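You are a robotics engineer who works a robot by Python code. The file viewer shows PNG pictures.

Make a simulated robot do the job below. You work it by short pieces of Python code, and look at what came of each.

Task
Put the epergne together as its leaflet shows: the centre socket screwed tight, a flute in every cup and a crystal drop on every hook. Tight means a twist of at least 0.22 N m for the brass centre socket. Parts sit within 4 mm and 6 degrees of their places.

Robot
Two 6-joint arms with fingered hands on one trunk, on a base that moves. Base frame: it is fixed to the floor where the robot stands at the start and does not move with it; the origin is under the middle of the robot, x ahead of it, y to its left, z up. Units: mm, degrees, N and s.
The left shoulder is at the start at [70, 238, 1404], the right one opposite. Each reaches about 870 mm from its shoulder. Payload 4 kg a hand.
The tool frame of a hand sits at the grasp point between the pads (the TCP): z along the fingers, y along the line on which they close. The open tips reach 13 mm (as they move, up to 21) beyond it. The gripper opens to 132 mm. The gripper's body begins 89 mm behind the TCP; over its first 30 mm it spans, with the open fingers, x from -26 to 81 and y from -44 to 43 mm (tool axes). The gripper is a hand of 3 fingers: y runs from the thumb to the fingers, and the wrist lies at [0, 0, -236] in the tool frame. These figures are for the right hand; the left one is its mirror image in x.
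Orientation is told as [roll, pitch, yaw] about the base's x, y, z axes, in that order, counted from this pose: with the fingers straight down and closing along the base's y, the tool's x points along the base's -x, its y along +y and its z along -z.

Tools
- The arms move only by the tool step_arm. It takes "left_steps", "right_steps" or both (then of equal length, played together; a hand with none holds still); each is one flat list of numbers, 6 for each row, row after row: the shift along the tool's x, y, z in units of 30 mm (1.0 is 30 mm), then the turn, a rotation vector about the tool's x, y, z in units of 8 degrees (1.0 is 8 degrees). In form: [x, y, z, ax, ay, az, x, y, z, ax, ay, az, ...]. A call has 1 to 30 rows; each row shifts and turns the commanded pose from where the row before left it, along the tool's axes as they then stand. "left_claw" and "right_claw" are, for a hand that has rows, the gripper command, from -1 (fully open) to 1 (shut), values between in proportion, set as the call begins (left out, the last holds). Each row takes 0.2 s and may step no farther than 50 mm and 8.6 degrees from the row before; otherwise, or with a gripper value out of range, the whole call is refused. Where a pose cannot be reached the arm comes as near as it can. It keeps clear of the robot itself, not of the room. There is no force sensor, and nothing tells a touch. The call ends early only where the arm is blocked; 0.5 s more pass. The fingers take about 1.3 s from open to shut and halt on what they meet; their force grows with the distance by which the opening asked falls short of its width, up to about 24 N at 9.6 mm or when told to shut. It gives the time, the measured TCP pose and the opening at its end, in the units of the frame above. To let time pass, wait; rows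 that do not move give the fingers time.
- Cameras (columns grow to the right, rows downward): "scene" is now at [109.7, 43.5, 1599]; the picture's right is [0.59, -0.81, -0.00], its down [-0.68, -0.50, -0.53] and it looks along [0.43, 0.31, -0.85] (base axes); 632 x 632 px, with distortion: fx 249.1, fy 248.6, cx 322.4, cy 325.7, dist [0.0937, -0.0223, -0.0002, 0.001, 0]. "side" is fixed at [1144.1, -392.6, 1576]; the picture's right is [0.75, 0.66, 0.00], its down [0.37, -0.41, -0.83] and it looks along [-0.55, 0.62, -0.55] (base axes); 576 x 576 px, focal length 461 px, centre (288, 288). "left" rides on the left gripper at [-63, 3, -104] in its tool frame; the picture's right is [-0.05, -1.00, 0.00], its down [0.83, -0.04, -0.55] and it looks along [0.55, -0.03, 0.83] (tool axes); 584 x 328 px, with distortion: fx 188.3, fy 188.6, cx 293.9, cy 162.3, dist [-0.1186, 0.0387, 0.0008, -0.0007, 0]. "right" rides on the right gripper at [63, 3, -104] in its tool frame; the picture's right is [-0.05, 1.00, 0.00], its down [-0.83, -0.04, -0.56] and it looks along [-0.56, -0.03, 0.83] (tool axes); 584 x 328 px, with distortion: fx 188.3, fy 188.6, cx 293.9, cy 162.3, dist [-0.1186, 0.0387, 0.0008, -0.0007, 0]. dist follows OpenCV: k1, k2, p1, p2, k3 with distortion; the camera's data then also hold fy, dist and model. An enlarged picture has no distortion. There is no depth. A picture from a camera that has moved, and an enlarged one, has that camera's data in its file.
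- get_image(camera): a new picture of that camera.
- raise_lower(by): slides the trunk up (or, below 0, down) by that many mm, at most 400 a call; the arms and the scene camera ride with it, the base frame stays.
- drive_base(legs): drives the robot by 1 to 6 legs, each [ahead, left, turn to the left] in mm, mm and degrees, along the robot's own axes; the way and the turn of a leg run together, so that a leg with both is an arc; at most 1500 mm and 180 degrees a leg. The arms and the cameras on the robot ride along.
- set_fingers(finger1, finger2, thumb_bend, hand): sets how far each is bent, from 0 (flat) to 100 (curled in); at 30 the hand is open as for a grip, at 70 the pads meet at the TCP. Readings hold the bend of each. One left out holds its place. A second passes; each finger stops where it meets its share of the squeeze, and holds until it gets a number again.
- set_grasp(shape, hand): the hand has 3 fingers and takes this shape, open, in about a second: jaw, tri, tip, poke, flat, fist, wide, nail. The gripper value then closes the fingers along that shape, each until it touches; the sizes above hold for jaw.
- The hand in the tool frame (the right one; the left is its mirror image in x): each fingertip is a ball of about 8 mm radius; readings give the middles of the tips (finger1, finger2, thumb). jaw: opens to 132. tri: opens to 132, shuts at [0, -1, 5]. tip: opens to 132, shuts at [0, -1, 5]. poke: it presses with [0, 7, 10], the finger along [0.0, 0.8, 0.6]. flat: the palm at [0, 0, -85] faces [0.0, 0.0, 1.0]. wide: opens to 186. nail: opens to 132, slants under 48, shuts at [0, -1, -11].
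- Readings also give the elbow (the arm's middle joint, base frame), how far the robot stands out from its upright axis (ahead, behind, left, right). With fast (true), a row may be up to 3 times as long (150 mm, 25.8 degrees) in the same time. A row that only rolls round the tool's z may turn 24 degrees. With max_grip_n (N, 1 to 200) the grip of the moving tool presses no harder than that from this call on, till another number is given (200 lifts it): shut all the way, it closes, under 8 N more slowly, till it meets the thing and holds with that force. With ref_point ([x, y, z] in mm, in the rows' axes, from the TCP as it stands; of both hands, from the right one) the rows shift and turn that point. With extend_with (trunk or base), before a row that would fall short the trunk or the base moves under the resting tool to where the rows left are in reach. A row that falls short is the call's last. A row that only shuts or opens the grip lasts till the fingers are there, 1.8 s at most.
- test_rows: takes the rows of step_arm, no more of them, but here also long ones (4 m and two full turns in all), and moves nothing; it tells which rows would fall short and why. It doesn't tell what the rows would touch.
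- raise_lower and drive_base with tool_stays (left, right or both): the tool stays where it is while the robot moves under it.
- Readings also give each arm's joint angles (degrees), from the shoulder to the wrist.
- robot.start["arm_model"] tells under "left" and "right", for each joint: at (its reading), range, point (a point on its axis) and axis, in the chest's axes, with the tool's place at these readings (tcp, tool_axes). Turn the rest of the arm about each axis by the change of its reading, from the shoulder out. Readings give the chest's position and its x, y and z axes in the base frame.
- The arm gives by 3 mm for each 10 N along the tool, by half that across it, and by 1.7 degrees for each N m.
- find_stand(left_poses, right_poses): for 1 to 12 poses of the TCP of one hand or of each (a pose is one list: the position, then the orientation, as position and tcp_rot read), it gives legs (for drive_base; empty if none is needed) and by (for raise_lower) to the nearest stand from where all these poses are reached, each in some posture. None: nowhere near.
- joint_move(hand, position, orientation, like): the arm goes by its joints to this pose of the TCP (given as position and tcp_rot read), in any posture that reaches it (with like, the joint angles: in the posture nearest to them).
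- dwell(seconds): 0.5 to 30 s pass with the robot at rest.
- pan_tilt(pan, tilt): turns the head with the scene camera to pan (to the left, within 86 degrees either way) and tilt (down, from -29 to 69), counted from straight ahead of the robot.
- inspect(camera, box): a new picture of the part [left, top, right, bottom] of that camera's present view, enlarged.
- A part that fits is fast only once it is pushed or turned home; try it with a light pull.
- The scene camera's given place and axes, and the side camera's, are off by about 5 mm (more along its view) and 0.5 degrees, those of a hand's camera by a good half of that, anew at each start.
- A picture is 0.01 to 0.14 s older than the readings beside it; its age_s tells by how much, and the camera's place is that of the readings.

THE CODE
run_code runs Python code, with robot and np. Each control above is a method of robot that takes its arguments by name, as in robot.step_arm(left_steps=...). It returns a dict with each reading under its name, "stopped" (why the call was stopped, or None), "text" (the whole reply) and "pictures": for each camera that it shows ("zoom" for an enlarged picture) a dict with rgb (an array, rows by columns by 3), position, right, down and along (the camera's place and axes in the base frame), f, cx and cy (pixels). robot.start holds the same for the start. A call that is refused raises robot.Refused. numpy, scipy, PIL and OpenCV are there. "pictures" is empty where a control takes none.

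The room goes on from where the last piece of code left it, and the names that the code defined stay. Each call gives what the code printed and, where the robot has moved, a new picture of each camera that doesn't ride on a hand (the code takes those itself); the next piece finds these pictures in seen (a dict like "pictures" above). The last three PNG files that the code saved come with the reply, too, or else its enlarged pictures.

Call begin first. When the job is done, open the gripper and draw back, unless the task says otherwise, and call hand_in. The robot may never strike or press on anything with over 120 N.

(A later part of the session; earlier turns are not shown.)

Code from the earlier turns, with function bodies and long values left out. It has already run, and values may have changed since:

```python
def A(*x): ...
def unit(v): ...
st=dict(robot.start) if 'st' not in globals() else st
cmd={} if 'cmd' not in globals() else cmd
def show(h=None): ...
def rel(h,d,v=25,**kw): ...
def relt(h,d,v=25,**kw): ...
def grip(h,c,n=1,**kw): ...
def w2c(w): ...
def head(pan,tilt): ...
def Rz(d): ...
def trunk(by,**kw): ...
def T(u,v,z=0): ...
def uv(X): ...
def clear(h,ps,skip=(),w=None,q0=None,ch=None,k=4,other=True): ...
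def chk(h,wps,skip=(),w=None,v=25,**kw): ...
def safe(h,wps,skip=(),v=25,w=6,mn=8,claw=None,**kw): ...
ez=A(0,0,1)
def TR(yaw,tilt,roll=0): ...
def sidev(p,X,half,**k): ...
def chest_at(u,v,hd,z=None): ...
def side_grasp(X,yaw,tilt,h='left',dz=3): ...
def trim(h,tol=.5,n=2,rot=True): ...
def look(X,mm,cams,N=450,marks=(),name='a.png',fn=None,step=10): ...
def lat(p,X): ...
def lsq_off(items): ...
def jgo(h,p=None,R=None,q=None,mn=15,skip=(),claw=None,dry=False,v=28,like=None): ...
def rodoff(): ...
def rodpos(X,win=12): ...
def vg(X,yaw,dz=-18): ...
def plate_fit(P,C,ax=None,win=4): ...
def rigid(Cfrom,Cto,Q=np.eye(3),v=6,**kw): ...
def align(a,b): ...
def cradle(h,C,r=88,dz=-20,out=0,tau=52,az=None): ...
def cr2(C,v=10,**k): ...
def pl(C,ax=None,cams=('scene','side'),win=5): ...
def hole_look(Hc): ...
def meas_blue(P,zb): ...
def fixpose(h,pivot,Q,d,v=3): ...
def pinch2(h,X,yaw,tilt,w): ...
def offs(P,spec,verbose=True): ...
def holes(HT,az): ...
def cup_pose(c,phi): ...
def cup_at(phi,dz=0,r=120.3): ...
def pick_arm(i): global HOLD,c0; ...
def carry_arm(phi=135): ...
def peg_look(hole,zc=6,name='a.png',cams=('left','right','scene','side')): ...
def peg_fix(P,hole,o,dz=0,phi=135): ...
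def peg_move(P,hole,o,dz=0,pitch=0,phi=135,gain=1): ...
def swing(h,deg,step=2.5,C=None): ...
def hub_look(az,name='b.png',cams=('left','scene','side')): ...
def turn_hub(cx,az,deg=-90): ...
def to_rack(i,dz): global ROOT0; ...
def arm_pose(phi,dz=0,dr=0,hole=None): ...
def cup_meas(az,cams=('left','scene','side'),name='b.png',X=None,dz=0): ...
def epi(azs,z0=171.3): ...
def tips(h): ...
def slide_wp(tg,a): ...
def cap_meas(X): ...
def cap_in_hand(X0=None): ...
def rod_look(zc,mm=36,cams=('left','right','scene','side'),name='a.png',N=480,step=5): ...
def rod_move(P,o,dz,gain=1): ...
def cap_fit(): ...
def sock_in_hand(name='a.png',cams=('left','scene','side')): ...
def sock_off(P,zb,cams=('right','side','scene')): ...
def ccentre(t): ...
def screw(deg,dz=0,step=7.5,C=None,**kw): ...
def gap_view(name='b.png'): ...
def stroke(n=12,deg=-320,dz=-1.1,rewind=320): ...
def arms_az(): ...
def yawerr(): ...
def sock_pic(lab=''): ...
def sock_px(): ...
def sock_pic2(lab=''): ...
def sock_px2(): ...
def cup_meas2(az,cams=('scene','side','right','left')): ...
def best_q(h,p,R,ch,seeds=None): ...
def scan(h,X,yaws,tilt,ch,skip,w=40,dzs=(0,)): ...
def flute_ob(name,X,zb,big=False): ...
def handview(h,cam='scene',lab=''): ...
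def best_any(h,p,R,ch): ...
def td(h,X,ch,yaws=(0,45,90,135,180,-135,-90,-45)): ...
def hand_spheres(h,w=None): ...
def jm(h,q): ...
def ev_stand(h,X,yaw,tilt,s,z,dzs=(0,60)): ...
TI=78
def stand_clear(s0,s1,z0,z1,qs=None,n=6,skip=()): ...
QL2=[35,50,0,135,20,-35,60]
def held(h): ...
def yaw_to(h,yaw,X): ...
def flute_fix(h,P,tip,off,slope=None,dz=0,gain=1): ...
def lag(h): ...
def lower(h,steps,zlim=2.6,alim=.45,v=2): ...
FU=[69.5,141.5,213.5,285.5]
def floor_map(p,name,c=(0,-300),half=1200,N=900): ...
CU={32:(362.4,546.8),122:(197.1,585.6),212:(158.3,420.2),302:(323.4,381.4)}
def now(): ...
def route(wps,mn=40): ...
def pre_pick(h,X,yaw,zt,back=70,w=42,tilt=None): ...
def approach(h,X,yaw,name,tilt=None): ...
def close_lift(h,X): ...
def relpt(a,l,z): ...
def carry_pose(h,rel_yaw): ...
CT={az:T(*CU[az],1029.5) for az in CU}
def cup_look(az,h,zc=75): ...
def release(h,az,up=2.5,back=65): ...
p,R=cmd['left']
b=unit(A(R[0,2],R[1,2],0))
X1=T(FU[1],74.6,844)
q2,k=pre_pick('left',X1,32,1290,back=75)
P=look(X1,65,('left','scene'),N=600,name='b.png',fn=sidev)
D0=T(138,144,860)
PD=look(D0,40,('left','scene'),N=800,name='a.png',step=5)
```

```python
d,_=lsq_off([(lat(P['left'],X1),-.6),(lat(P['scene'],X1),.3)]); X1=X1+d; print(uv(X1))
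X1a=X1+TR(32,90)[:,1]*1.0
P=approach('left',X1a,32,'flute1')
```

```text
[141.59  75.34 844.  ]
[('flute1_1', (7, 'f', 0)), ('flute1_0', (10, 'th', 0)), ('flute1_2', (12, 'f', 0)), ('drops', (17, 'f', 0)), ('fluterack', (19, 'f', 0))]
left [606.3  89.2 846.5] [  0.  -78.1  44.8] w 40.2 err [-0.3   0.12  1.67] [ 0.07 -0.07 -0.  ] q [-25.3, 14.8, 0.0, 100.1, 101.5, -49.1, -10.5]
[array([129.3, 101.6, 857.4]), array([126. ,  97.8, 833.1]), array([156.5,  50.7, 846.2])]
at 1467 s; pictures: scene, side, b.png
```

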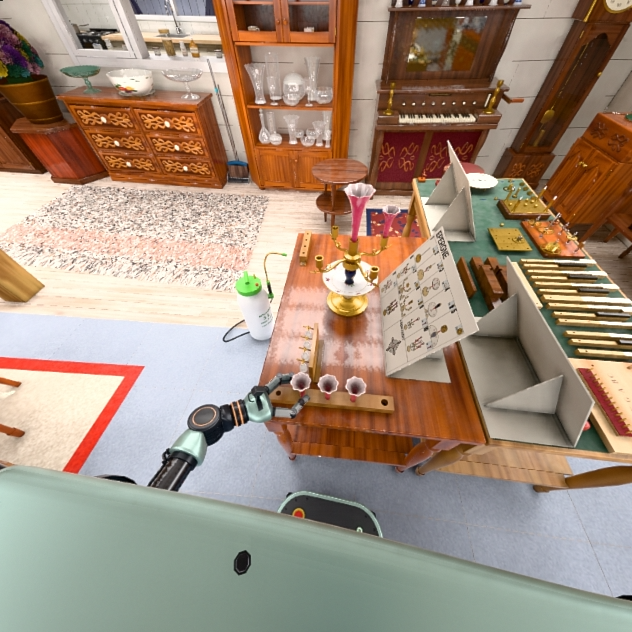

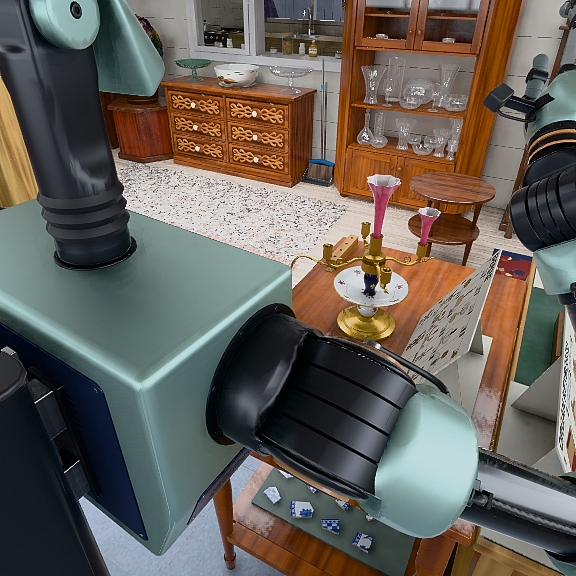

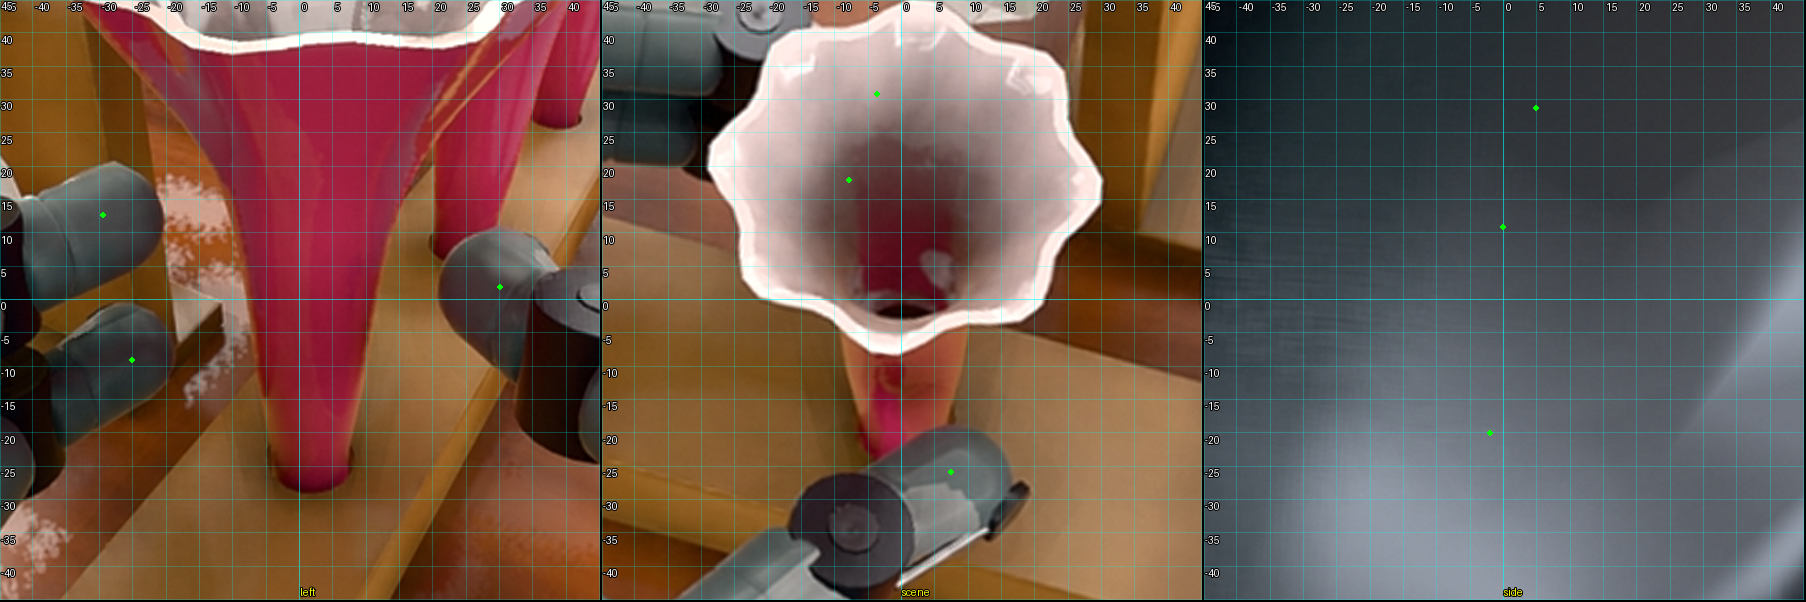

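```python
relt('left',A(0,-.8,0),v=2)
P=close_lift('left',X1)
```

```text
15.5 [[-12.2, 16.2, 5.6], [12.4, 15.0, 4.6], [0.0, -18.0, 4.6]]
15.0 [[-11.8, 15.7, 5.3], [12.4, 15.0, 4.6], [-0.2, -16.5, 3.9]]
left [606.8  89.1 846.1] [  0.  -78.1  44.8] w 15.0 err [-0.36  0.59  1.27] [ 0.07 -0.07 -0.  ] q [-25.3, 14.6, 0.0, 100.2, 101.3, -49.1, -10.4]
left [606.3  87.8 855.9] [  0.  -78.1  44.8] w 15.0 err [-0.86 -0.71  1.07] [ 0.07 -0.07 -0.  ] q [-26.2, 15.5, 0.0, 102.5, 100.8, -48.4, -8.4]
at 1473 s; pictures: scene, side, b.png
```

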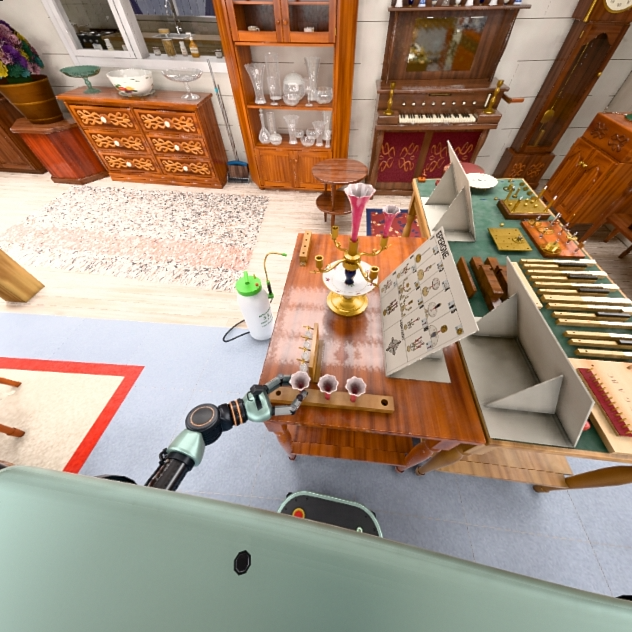

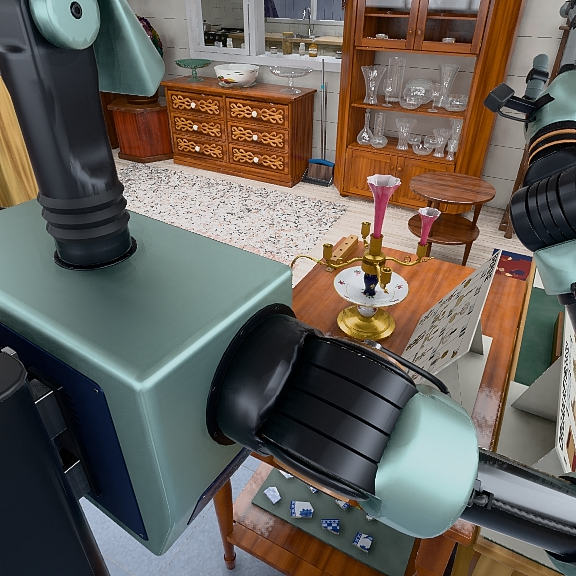

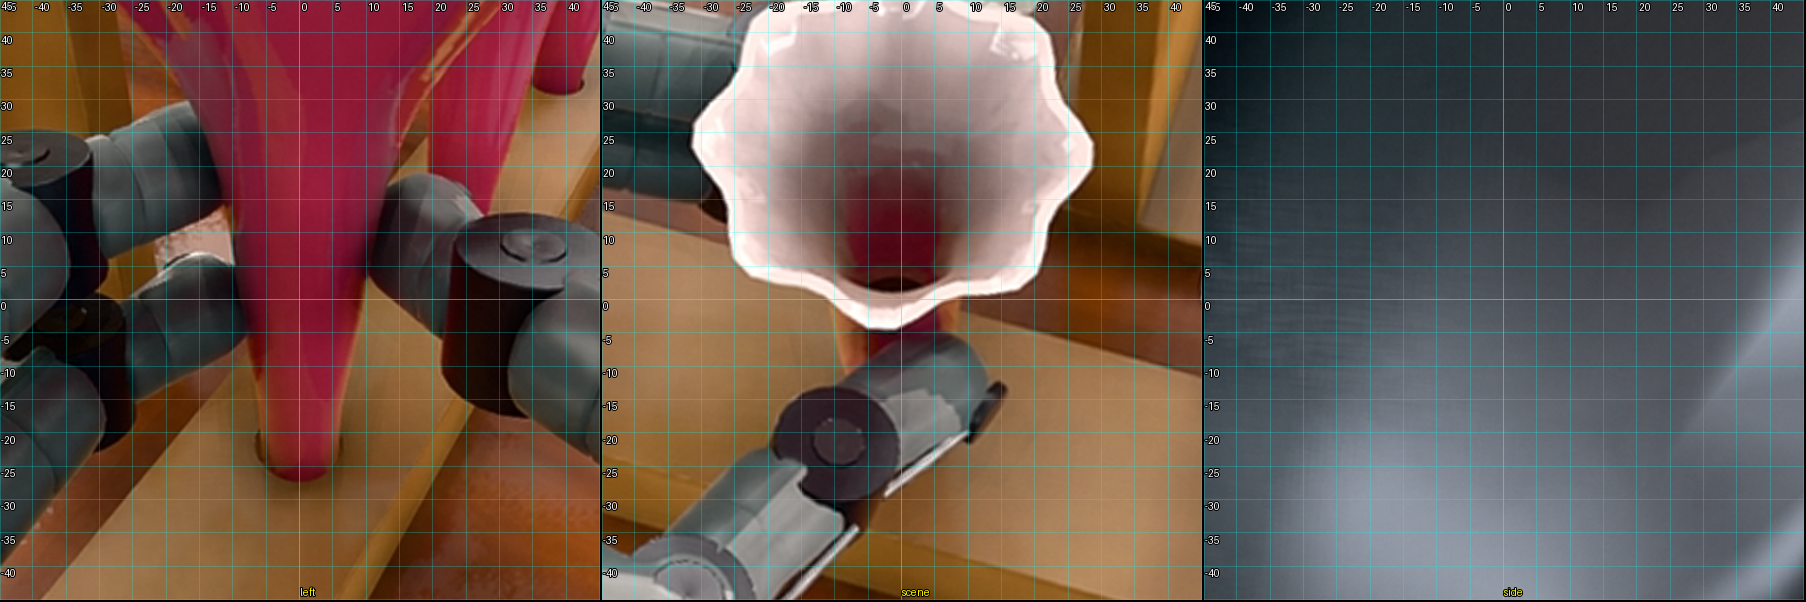

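```python
flute_ob('flute1',None,0)
rel('left',ez*20,v=4); safe('left',[(cmd['left'][0]+ez*90,None)],v=15)
trunk(1480-st['chest position'][2])
carry_pose('left',-56); head(10,48)
route([(-80,-420,50),(-350,-200,0)])
route([(-280,390,0)]); show('left'); print(uv(held('left')),st['left_fingertips'])
tg=yaw_to('left',-70,CT[122]+ez*270); chk('left',[tg])
```

```text
left q [ 23.  31.   0.  95.  93. -64.  38.] err 0.0 margin 20.3 jump 4.8 [('bigflute_3', (224, 'f', 12)), ('flute2_2', (241, 'f', 0)), ('drops', (242, 'f', 0)), ('droprack', (248, 'f', 0))]
None [195.5, -292.5, 12.5]
stand [-347.2 -207.8   -0.3]
None [128.8, 304.2, 13.3]
stand [-280.   388.9    0.5]
left [ 686.7  659.  1308.4] [ -0.4 -78.3 -42.8] w 15.6 err [0. 0. 0.] [0. 0. 0.] q [22.3, 32.0, 0.0, 96.0, 93.2, -64.3, 38.4]
[ 344.83  608.03 1307.59] [[-12.2, 16.0, 5.6], [12.4, 15.0, 4.6], [-0.2, -15.3, 4.6]]
left q [ -0.  54.   0. 115. 121. -56.  27.] err 0.0 margin 29.0 jump 5.5 [('bigflute_3', (109, 'f', 5)), ('bigflute_2', (142, 'f', 5)), ('bigflute_1', (167, 'f', 5)), ('fl32_2', (175, 'f', 0))]
at 1495 s; pictures: scene, side
```

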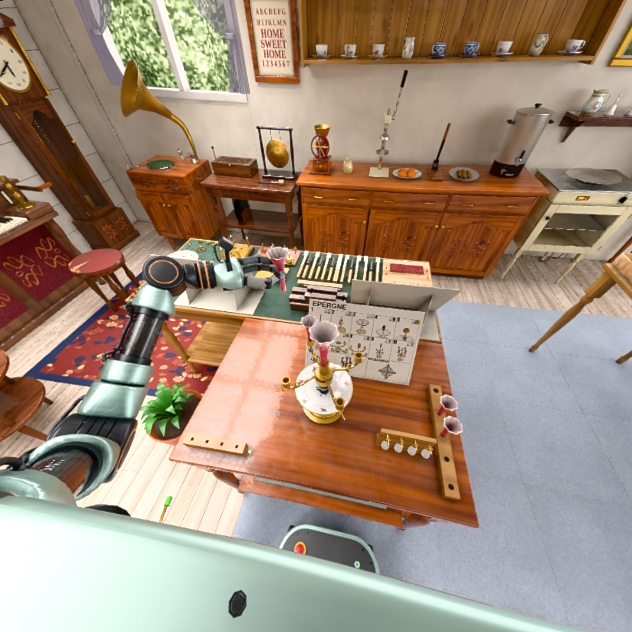

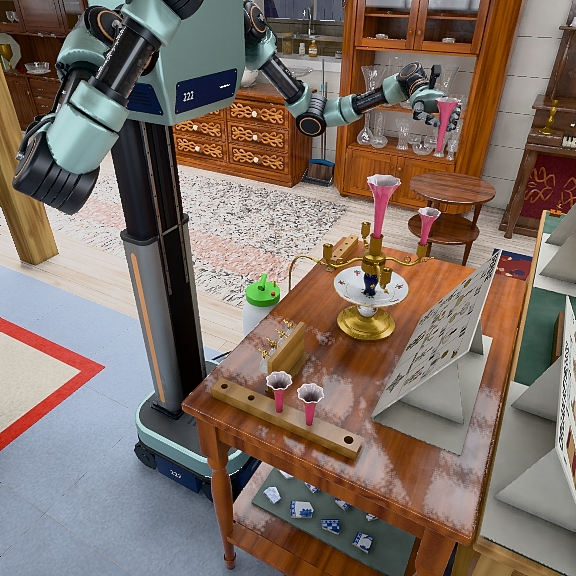

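```python
safe('left',[tg],v=20)
trunk(1400-st['chest position'][2]); head(22,50)
tg=yaw_to('left',-70,CT[122]+ez*77); chk('left',[tg]); safe('left',[tg],v=15); trim('left'); show('left'); print(uv(held('left')))
P2=cup_look(122,'left')
```

```text
left q [ -4.  38.   0. 102. 112. -65.  13.] err 0.0 margin 29.9 jump 3.5 [('E1cup', (56, 'f', 5)), ('bigflute_3', (65, 'f', 2)), ('bigflute_2', (83, 'f', 3)), ('bigflute_1', (91, 'f', 3))]
left [ 548.1  605.4 1107.3] [ -1.8 -78.6 -55.5] w 15.8 err [-0.24  0.4  -0.03] [-0.52 -0.31 -0.13] q [-4.1, 38.1, 0.0, 102.7, 112.5, -64.4, 12.5]
[ 196.94  586.03 1106.51]
at 1504 s; pictures: scene, side, a.png, b.png
```

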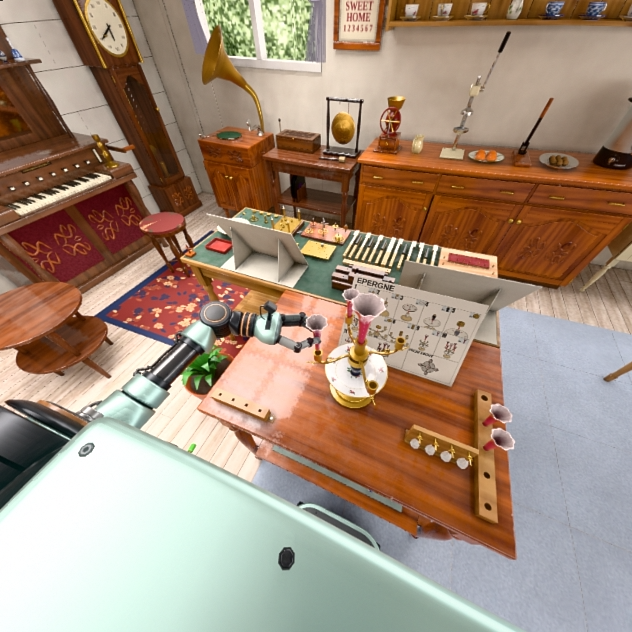

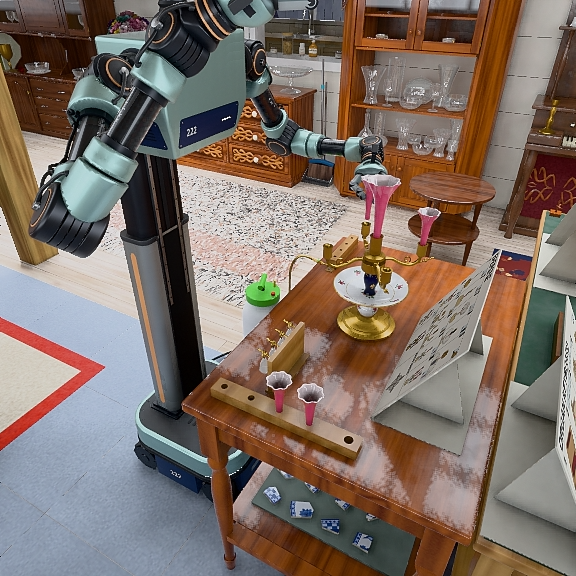

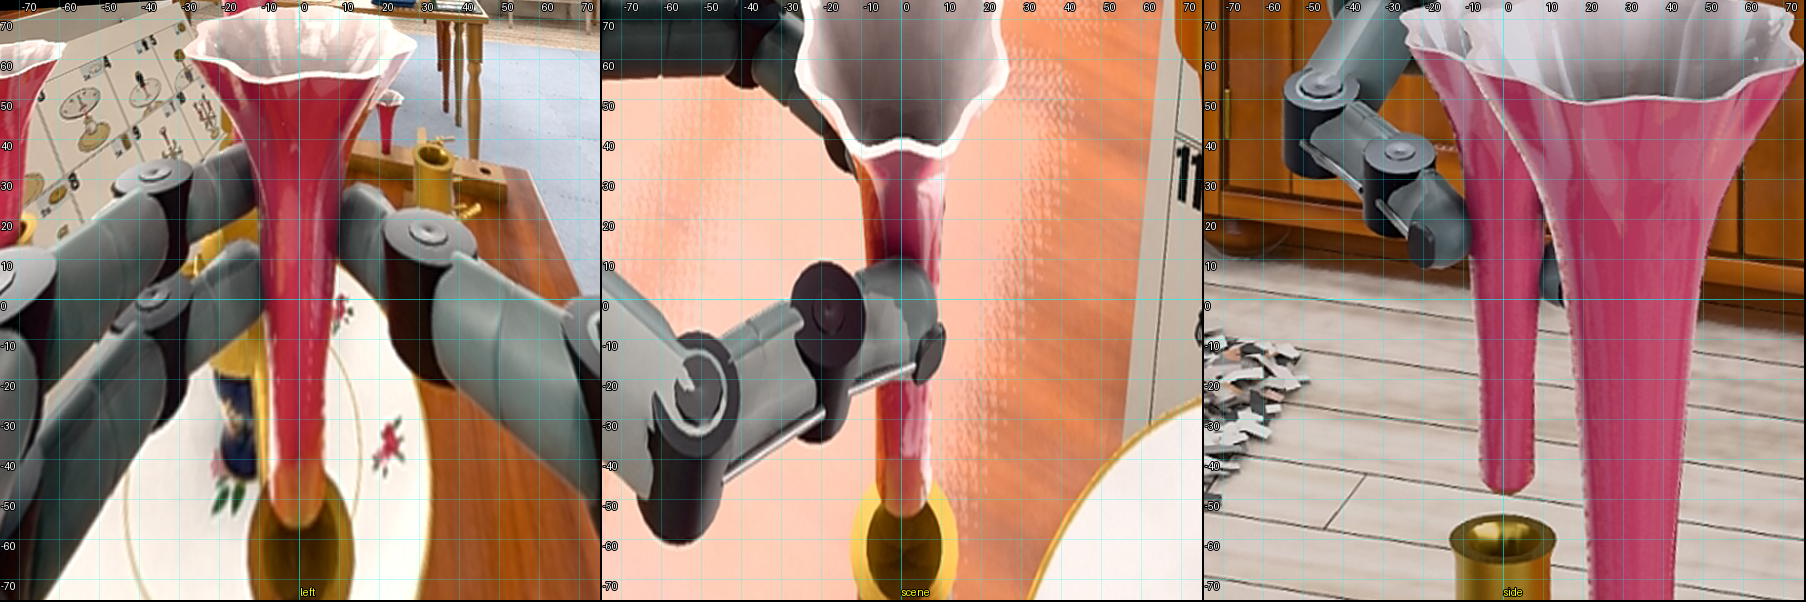

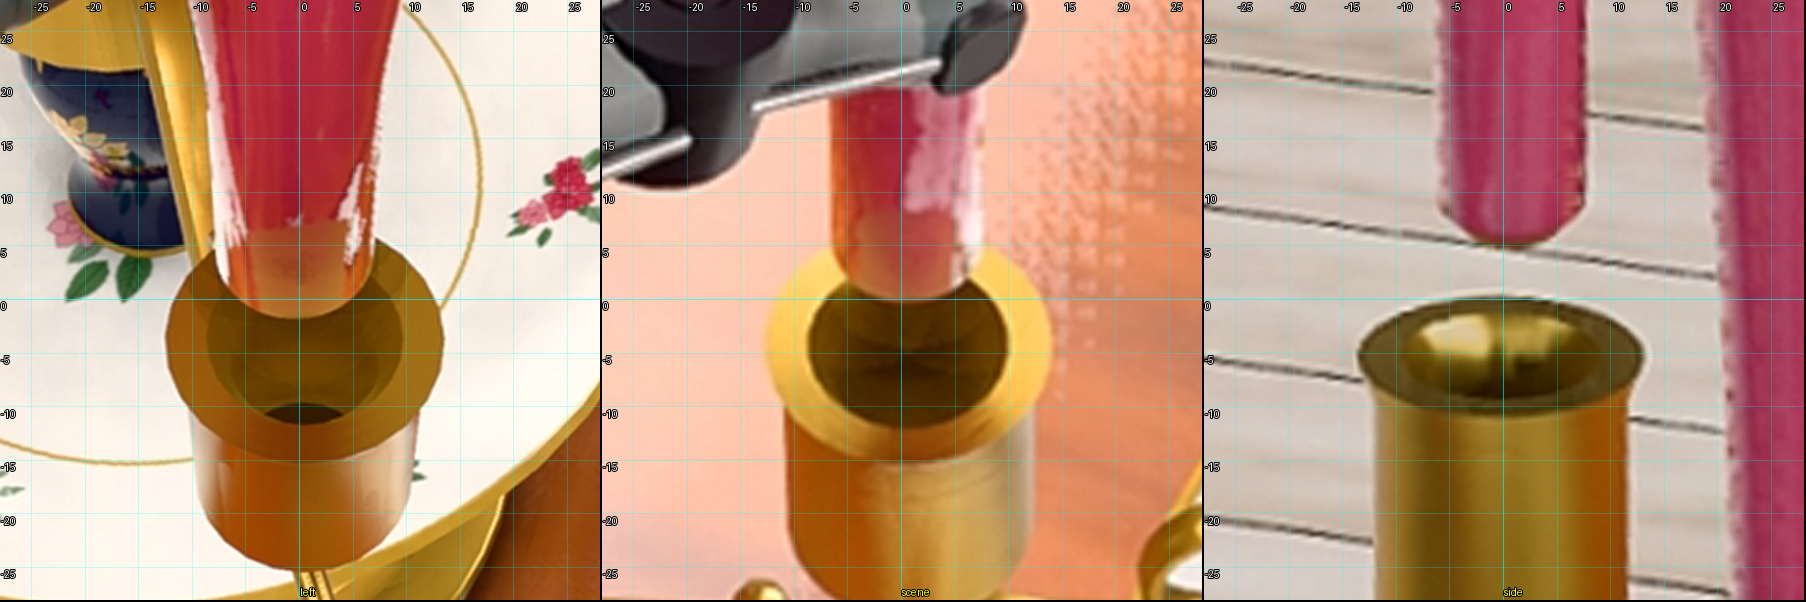

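```python
flute_fix('left',P2,CT[122]+ez*14,dict(left=-1.,scene=-.1,side=1.),dz=-11)
show('left'); print(uv(held('left')))
P2=look(CT[122]+ez*6,28,('left','scene','side'),N=600,name='b.png',step=5)
```

```text
off 0.8852730267029686 0.5127532779173034 [0. 0. 0.]
left [ 548.1  603.7 1096.6] [ -1.8 -78.4 -55.4] w 15.8 err [ 0.51 -0.61  0.27] [-0.35 -0.19 -0.03] q [-4.1, 36.8, 0.0, 101.2, 111.7, -65.3, 11.2]
[ 196.57  584.38 1095.8 ]
at 1506 s; pictures: scene, side, b.png
```

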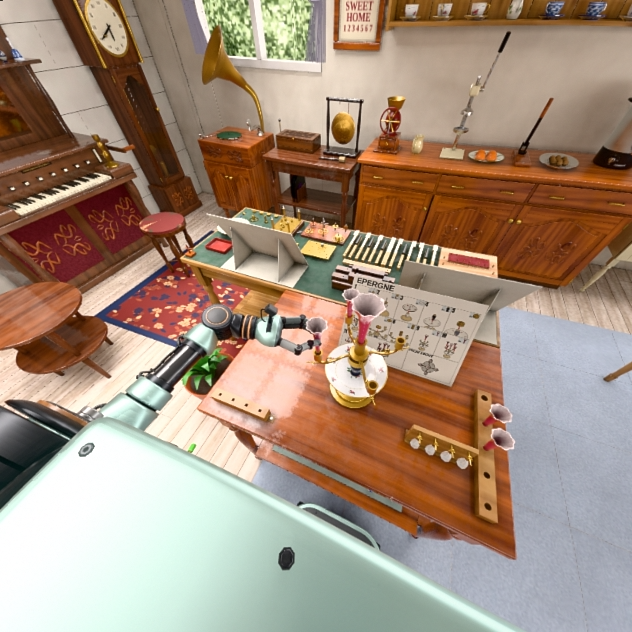

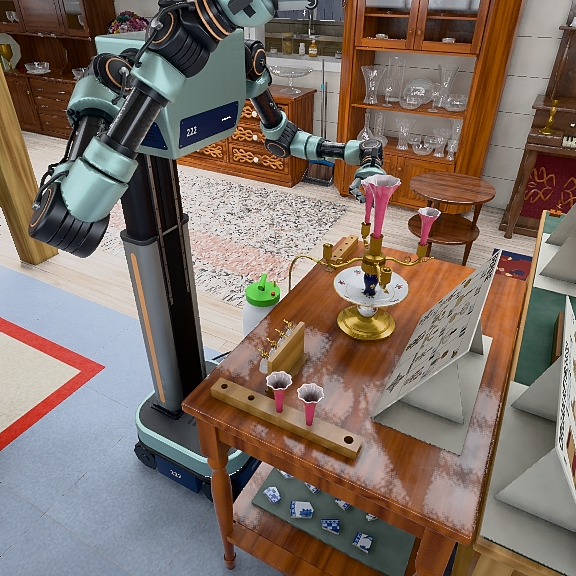

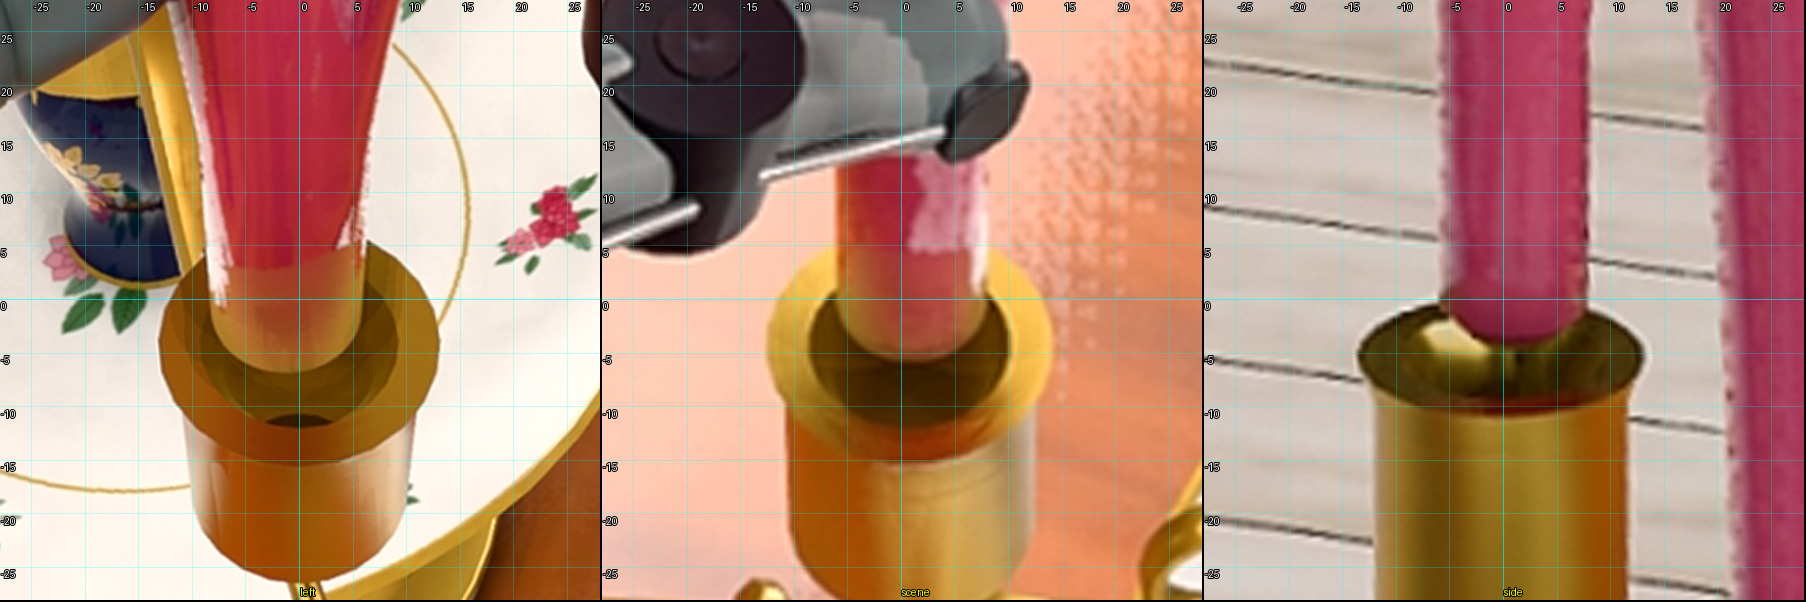

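```python
flute_fix('left',P2,CT[122]+ez*4,dict(left=-1.2,scene=.3,side=1.2),dz=-6)
print(lower('left',[7,6,4,2,2,2,1.5,1.5,1.5,1.5,1.5],zlim=2.8)); print(st['left_fingertips'])
P2=cup_look(122,'left')
```

```text
off 1.1913503099440008 0.2130609998489262 [-0. -0. -0.]
1083.0 1083.3 [ 1.3 -1.   0.5] [-0.13  0.01 -0.29]
1076.6 1077.3 [ 0.2 -0.2  0.1] [ 0.07  0.07 -0.2 ]
1073.4 1073.3 [ 0.2 -0.   0.9] [-0.05  0.07 -0.39]
1070.3 1071.3 [-0.1 -1.  -0.2] [-0.03  0.05 -0.19]
1069.6 1069.3 [0.5 0.4 1.1] [-0.02  0.03 -0.1 ]
1066.2 1067.3 [-1.   0.1 -0.3] [-0.09 -0.04 -0.3 ]
1064.6 1065.8 [ 0.8 -2.  -0.4] [-0.01  0.02 -0.4 ]
1064.2 1064.3 [ 0.5 -1.7  0.7] [-0.07 -0.07 -0.3 ]
1063.7 1062.8 [-1.  -1.1  1.7] [-0.2  -0.23 -0.01]
1063.4 1061.3 [0.3 0.8 2.9] [-0.15 -0.13 -0.3 ]
True
[[-12.2, 16.0, 5.6], [12.0, 14.2, 4.8], [-0.1, -16.3, 3.7]]
at 1515 s; pictures: scene, side, a.png, b.png
```

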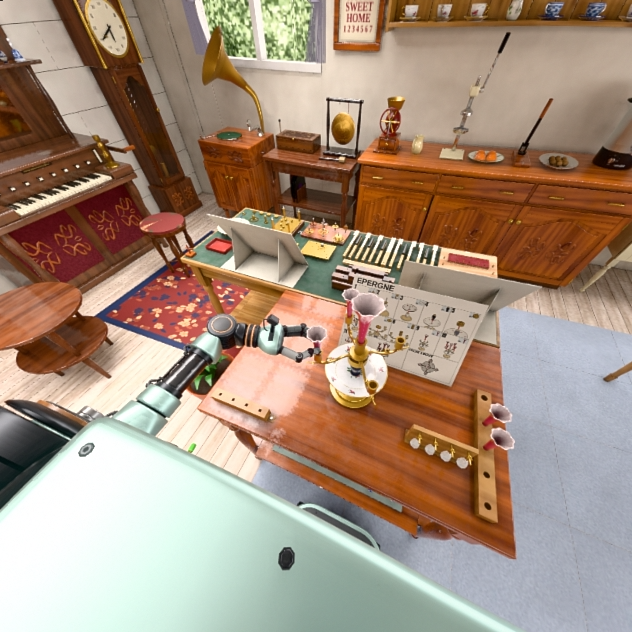

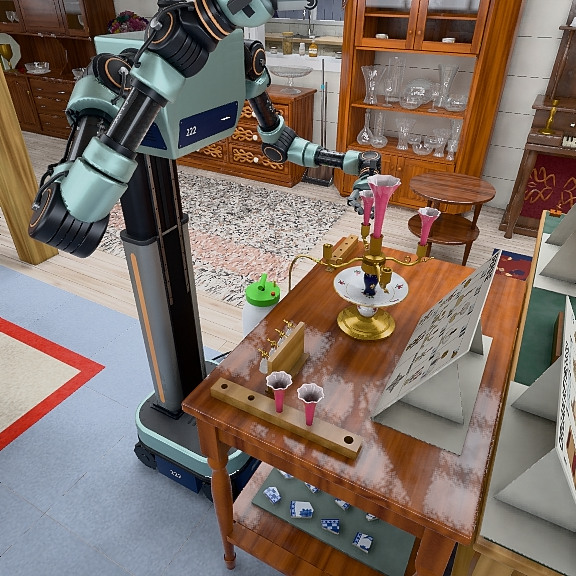

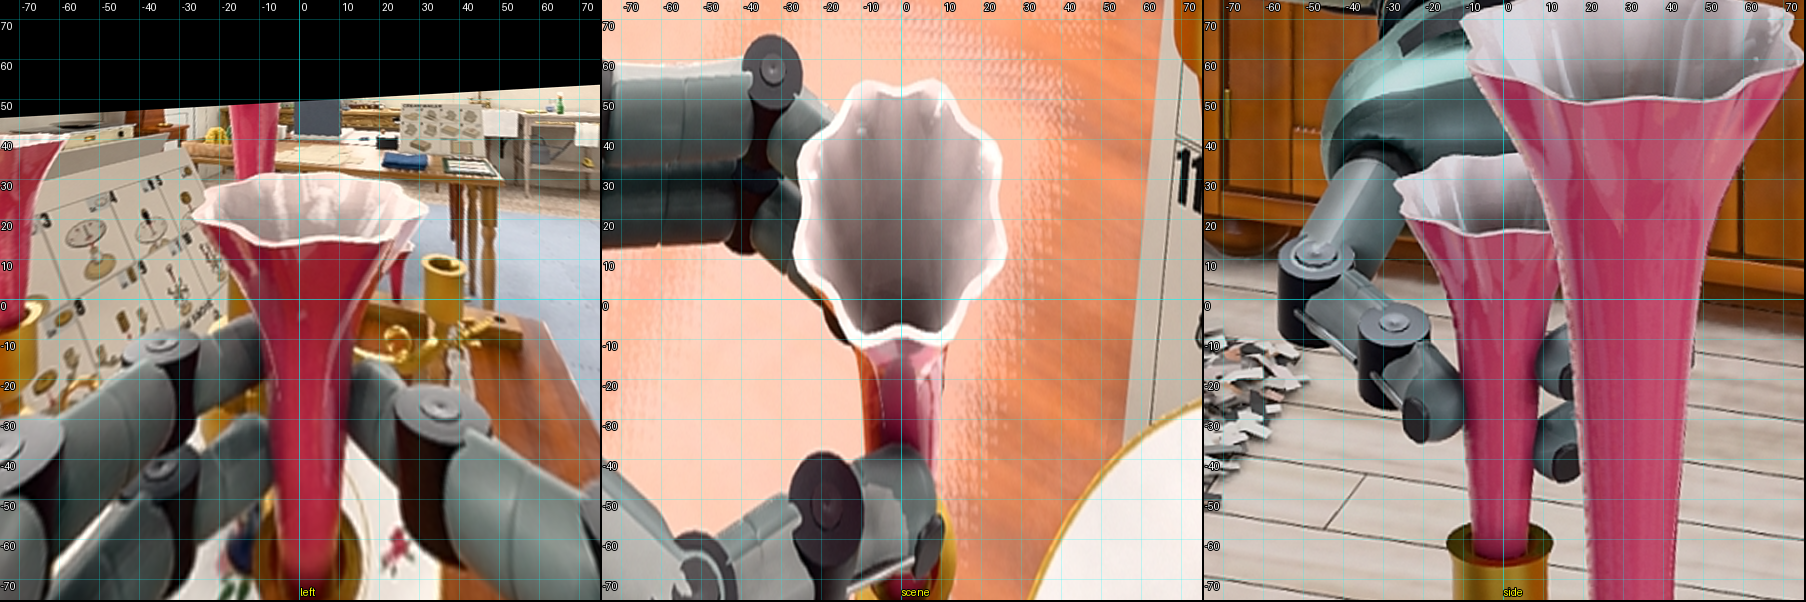

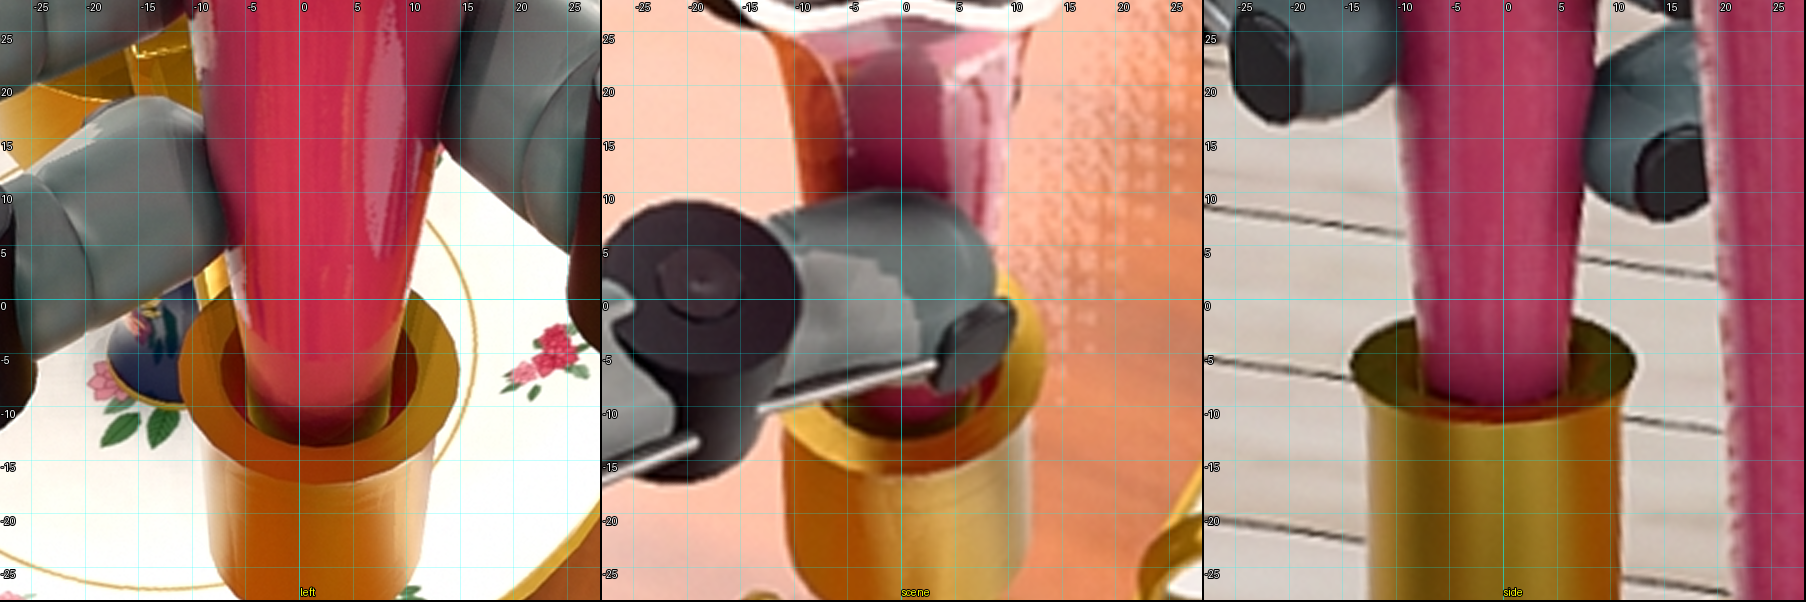

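```python
P2=release('left',122,up=3.2)
```

```text
42.8
left q [ -9.  45.   0.  93. 124. -67.  -2.] err 0.1 margin 39.8 jump 1.3 [('fl122_1', (4, 'f', 0)), ('fl122_0', (8, 'f', 0)), ('fl122_2', (12, 'f', 0)), ('E1cup', (18, 'f', 0))]
at 1521 s; pictures: scene, side, a.png, b.png
```

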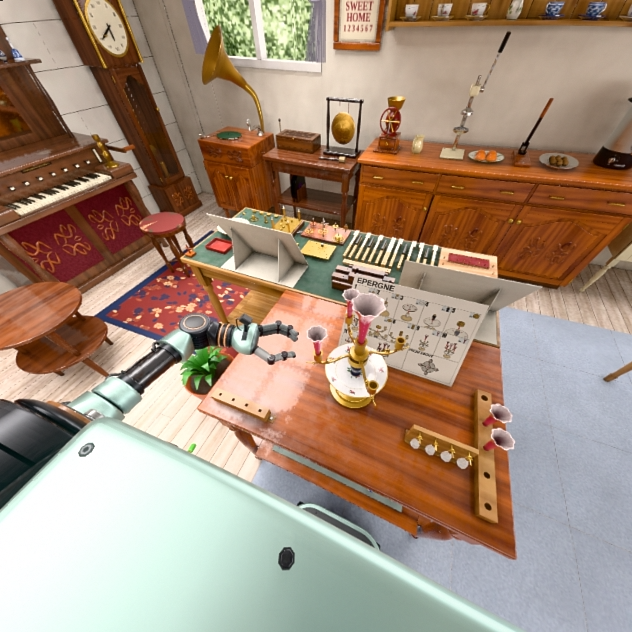

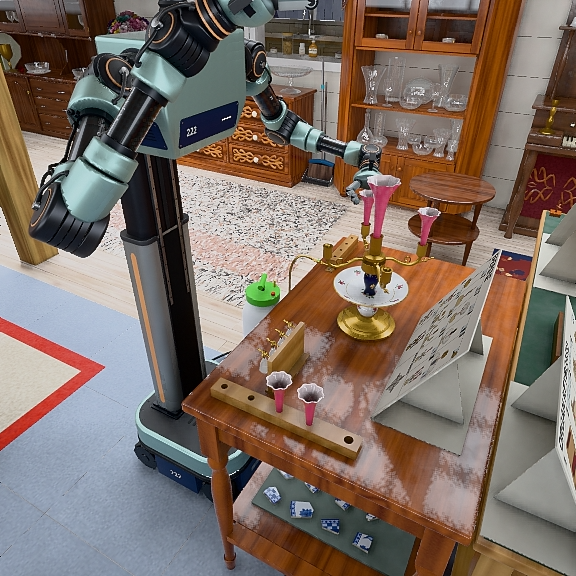

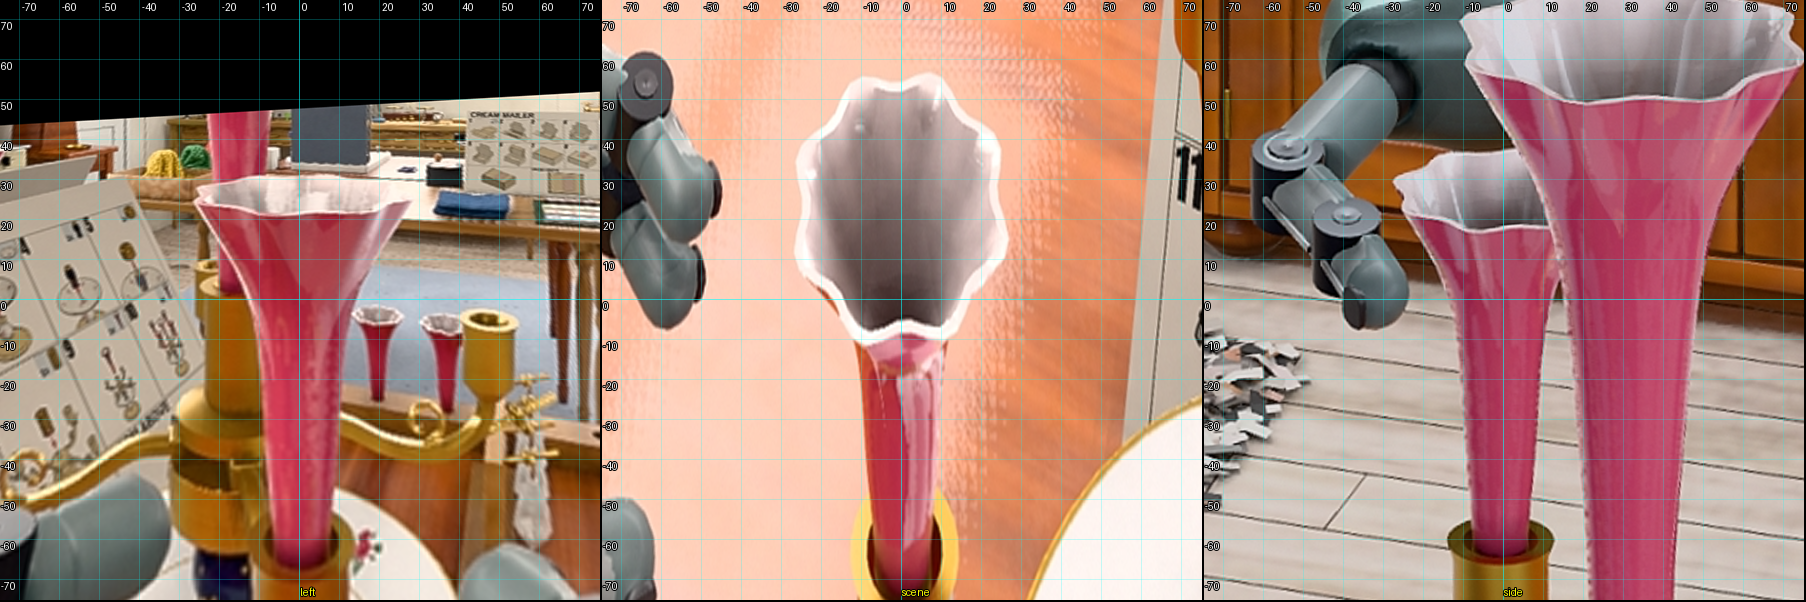

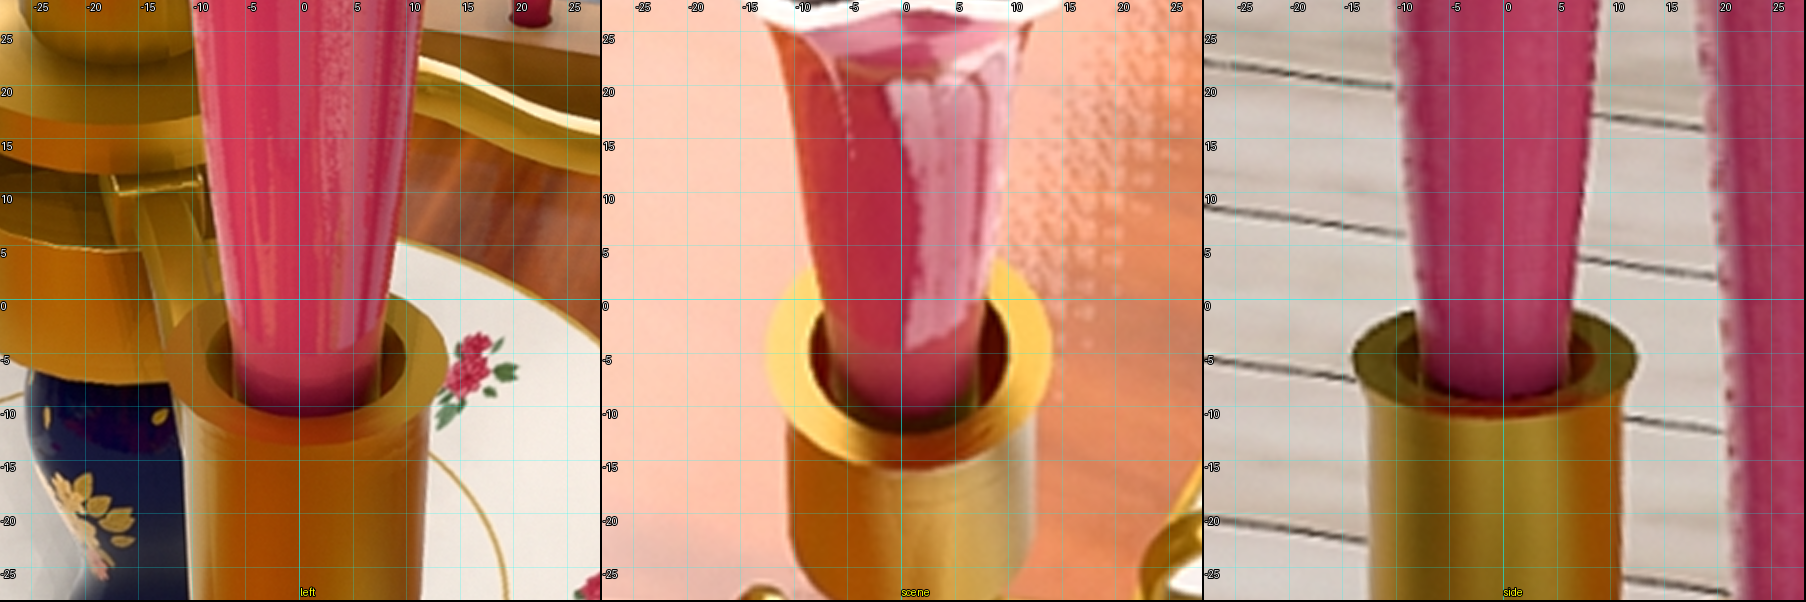

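```python
p,R=cmd['left']; b=unit(A(R[0,2],R[1,2],0))
safe('left',[(p-b*20+ez*30,None),(p-b*20+ez*200,None)],v=20,mn=30)
jgo('left',q=QL2,dry=True)
for s in [(-305,150,20),(-305,250,20),(-305,330,20)]:
  for z in (1230,1300):
    for i in (2,3):
        ch=chest_at(*s,z); row=[]
        for y in (60,75):
            e=ev_stand('right',T(FU[i],74.2,844),y,TI,s,z)
            if e is None: row.append((y,None)); continue
            p,R=side_grasp(T(FU[i],74.2,844),y,TI,'right',4)
            row.append((y,e[0],clear('right',[(p,R)],('flute2','flute%d'%i,'fluterack'),w=42,q0=e[1],ch=ch,other=False,k=1)))
        print(s,z,i,row)
for az in (302,212):
  for s in [(-305,385,20),(-305,330,20),(-320,330,30)]:
    for z in (1400,):
        ch=chest_at(*s,z); row=[]
        for y in (60,75,90,105):
            X=T(*CU[az],1065); e=ev_stand('right',X,y,TI,s,z)
            if e is None: row.append((y,None)); continue
            p,R=side_grasp(X,y,TI,'right',4)
            row.append((y,e[0],clear('right',[(p,R)],('E%dcup'%((az-32)//90),),w=42,q0=e[1],ch=ch,other=False,k=1)))
        print(az,s,z,row)
```

```text
Traceback (most recent call last):
  File "code275", line 2, in <module>
    safe('left',[(p-b*20+ez*30,None),(p-b*20+ez*200,None)],v=20,mn=30)
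    ~~~~^^^^^^^^^^^^^^^^^^^^^^^^^^^^^^^^^^^^^^^^^^^^^^^^^^^^^^^^^^^^^^
RuntimeError: left path not reachable by my model (array([ -7.34,  77.36,   0.  , 109.74, 142.12, -56.  ,   7.37]), np.float64(109.4), np.float64(0.0), np.float64(31.1))
at 1521 s; pictures: none, as the robot has not moved
```

```python
safe('left',[(p-b*20+ez*40,None)],v=20,mn=30)
trunk(1485-st['chest position'][2]); show('left')
jgo('left',q=QL2,dry=True)
for s in [(-305,150,20),(-305,250,20),(-305,330,20)]:
  for z in (1230,1300):
    for i in (2,3):
        ch=chest_at(*s,z); row=[]
        for y in (60,75):
            e=ev_stand('right',T(FU[i],74.2,844),y,TI,s,z)
            if e is None: row.append((y,None)); continue
            p,R=side_grasp(T(FU[i],74.2,844),y,TI,'right',4)
            row.append((y,e[0],clear('right',[(p,R)],('flute2','flute%d'%i,'fluterack'),w=42,q0=e[1],ch=ch,other=False,k=1)))
        print(s,z,i,row)
for az in (302,212):
  for s in [(-305,385,20),(-305,330,20),(-320,330,30)]:
    for z in (1400,):
        ch=chest_at(*s,z); row=[]
        for y in (60,75,90,105):
            X=T(*CU[az],1065); e=ev_stand('right',X,y,TI,s,z)
            if e is None: row.append((y,None)); continue
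            p,R=side_grasp(X,y,TI,'right',4)
            row.append((y,e[0],clear('right',[(p,R)],('E%dcup'%((az-32)//90),),w=42,q0=e[1],ch=ch,other=False,k=1)))
        print(az,s,z,row)
```

```text
left [ 500.4  674.3 1187.6] [ -1.9 -78.3 -55.3] w 42.8 err [0. 0. 0.] [0. 0. 0.] q [-13.2, 55.3, 0.0, 97.9, 135.5, -62.6, -3.5]
left [ 35  50   0 135  20 -35  60] [ 245.68  657.25 1705.49] (np.float64(0.2), np.float64(9.0), np.float64(3.8)) [('fl122_2', (77, 'f', 0)), ('fl122_1', (100, 'f', 0)), ('fl122_0', (115, 'f', 0)), ('bigflute_3', (116, 'th', 8))]
(-305, 150, 20) 1230 2 [(60, 14, [('flute3_2', (19, 'f', 0))]), (75, 34, [('flute3_2', (12, 'f', 0))])]
(-305, 150, 20) 1230 3 [(60, 26, [('table', (43, 'f', 0))]), (75, 44, [('table', (43, 'f', 0))])]
(-305, 150, 20) 1300 2 [(60, 26, [('flute3_2', (19, 'f', 0))]), (75, 40, [('flute3_2', (12, 'f', 0))])]
(-305, 150, 20) 1300 3 [(60, 33, [('table', (43, 'f', 0))]), (75, 38, [('table', (43, 'f', 0))])]
(-305, 250, 20) 1230 2 [(60, None), (75, None)]
(-305, 250, 20) 1230 3 [(60, None), (75, 22, [('table', (43, 'f', 0))])]
(-305, 250, 20) 1300 2 [(60, None), (75, 18, [('flute3_2', (12, 'f', 0))])]
(-305, 250, 20) 1300 3 [(60, 20, [('table', (43, 'f', 0))]), (75, 32, [('table', (43, 'f', 0))])]
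(-305, 330, 20) 1230 2 [(60, None), (75, None)]
(-305, 330, 20) 1230 3 [(60, None), (75, 12, [('table', (43, 'f', 0))])]
(-305, 330, 20) 1300 2 [(60, None), (75, 9, [('flute3_2', (12, 'f', 0))])]
(-305, 330, 20) 1300 3 [(60, 7, [('table', (43, 'f', 0))]), (75, 27, [('table', (43, 'f', 0))])]
302 (-305, 385, 20) 1400 [(60, 34, [('E3h', (54, 'f', 0))]), (75, 36, [('E3h', (56, 'f', 0))]), (90, 35, [('E3h', (59, 'f', 0))]), (105, 16, [('E3h', (63, 'f', 0))])]
302 (-305, 330, 20) 1400 [(60, 24, [('E3h', (54, 'f', 0))]), (75, 28, [('E3h', (56, 'f', 0))]), (90, 28, [('E3h', (59, 'f', 0))]), (105, 19, [('E3h', (63, 'f', 0))])]
302 (-320, 330, 30) 1400 [(60, 22, [('E3h', (54, 'f', 0))]), (75, 39, [('E3h', (56, 'f', 0))]), (90, 43, [('E3h', (59, 'f', 0))]), (105, 23, [('E3h', (63, 'f', 0))])]
212 (-305, 385, 20) 1400 [(60, 10, [('E2s', (56, 'f', 0))]), (75, 18, [('E2s', (53, 'f', 0))]), (90, 28, [('E2s', (51, 'f', 0))]), (105, 30, [('E2s', (49, 'f', 0))])]
212 (-305, 330, 20) 1400 [(60, 3, [('E2s', (56, 'f', 0))]), (75, 17, [('E2s', (53, 'f', 0))]), (90, 22, [('E2s', (51, 'f', 0))]), (105, 21, [('E2s', (49, 'f', 0))])]
212 (-320, 330, 30) 1400 [(60, 9, [('E2s', (56, 'f', 0))]), (75, 16, [('E2s', (53, 'f', 0))]), (90, 25, [('E2s', (51, 'f', 0))]), (105, 37, [('E2s', (49, 'f', 0))])]
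at 1524 s; pictures: scene, side
```

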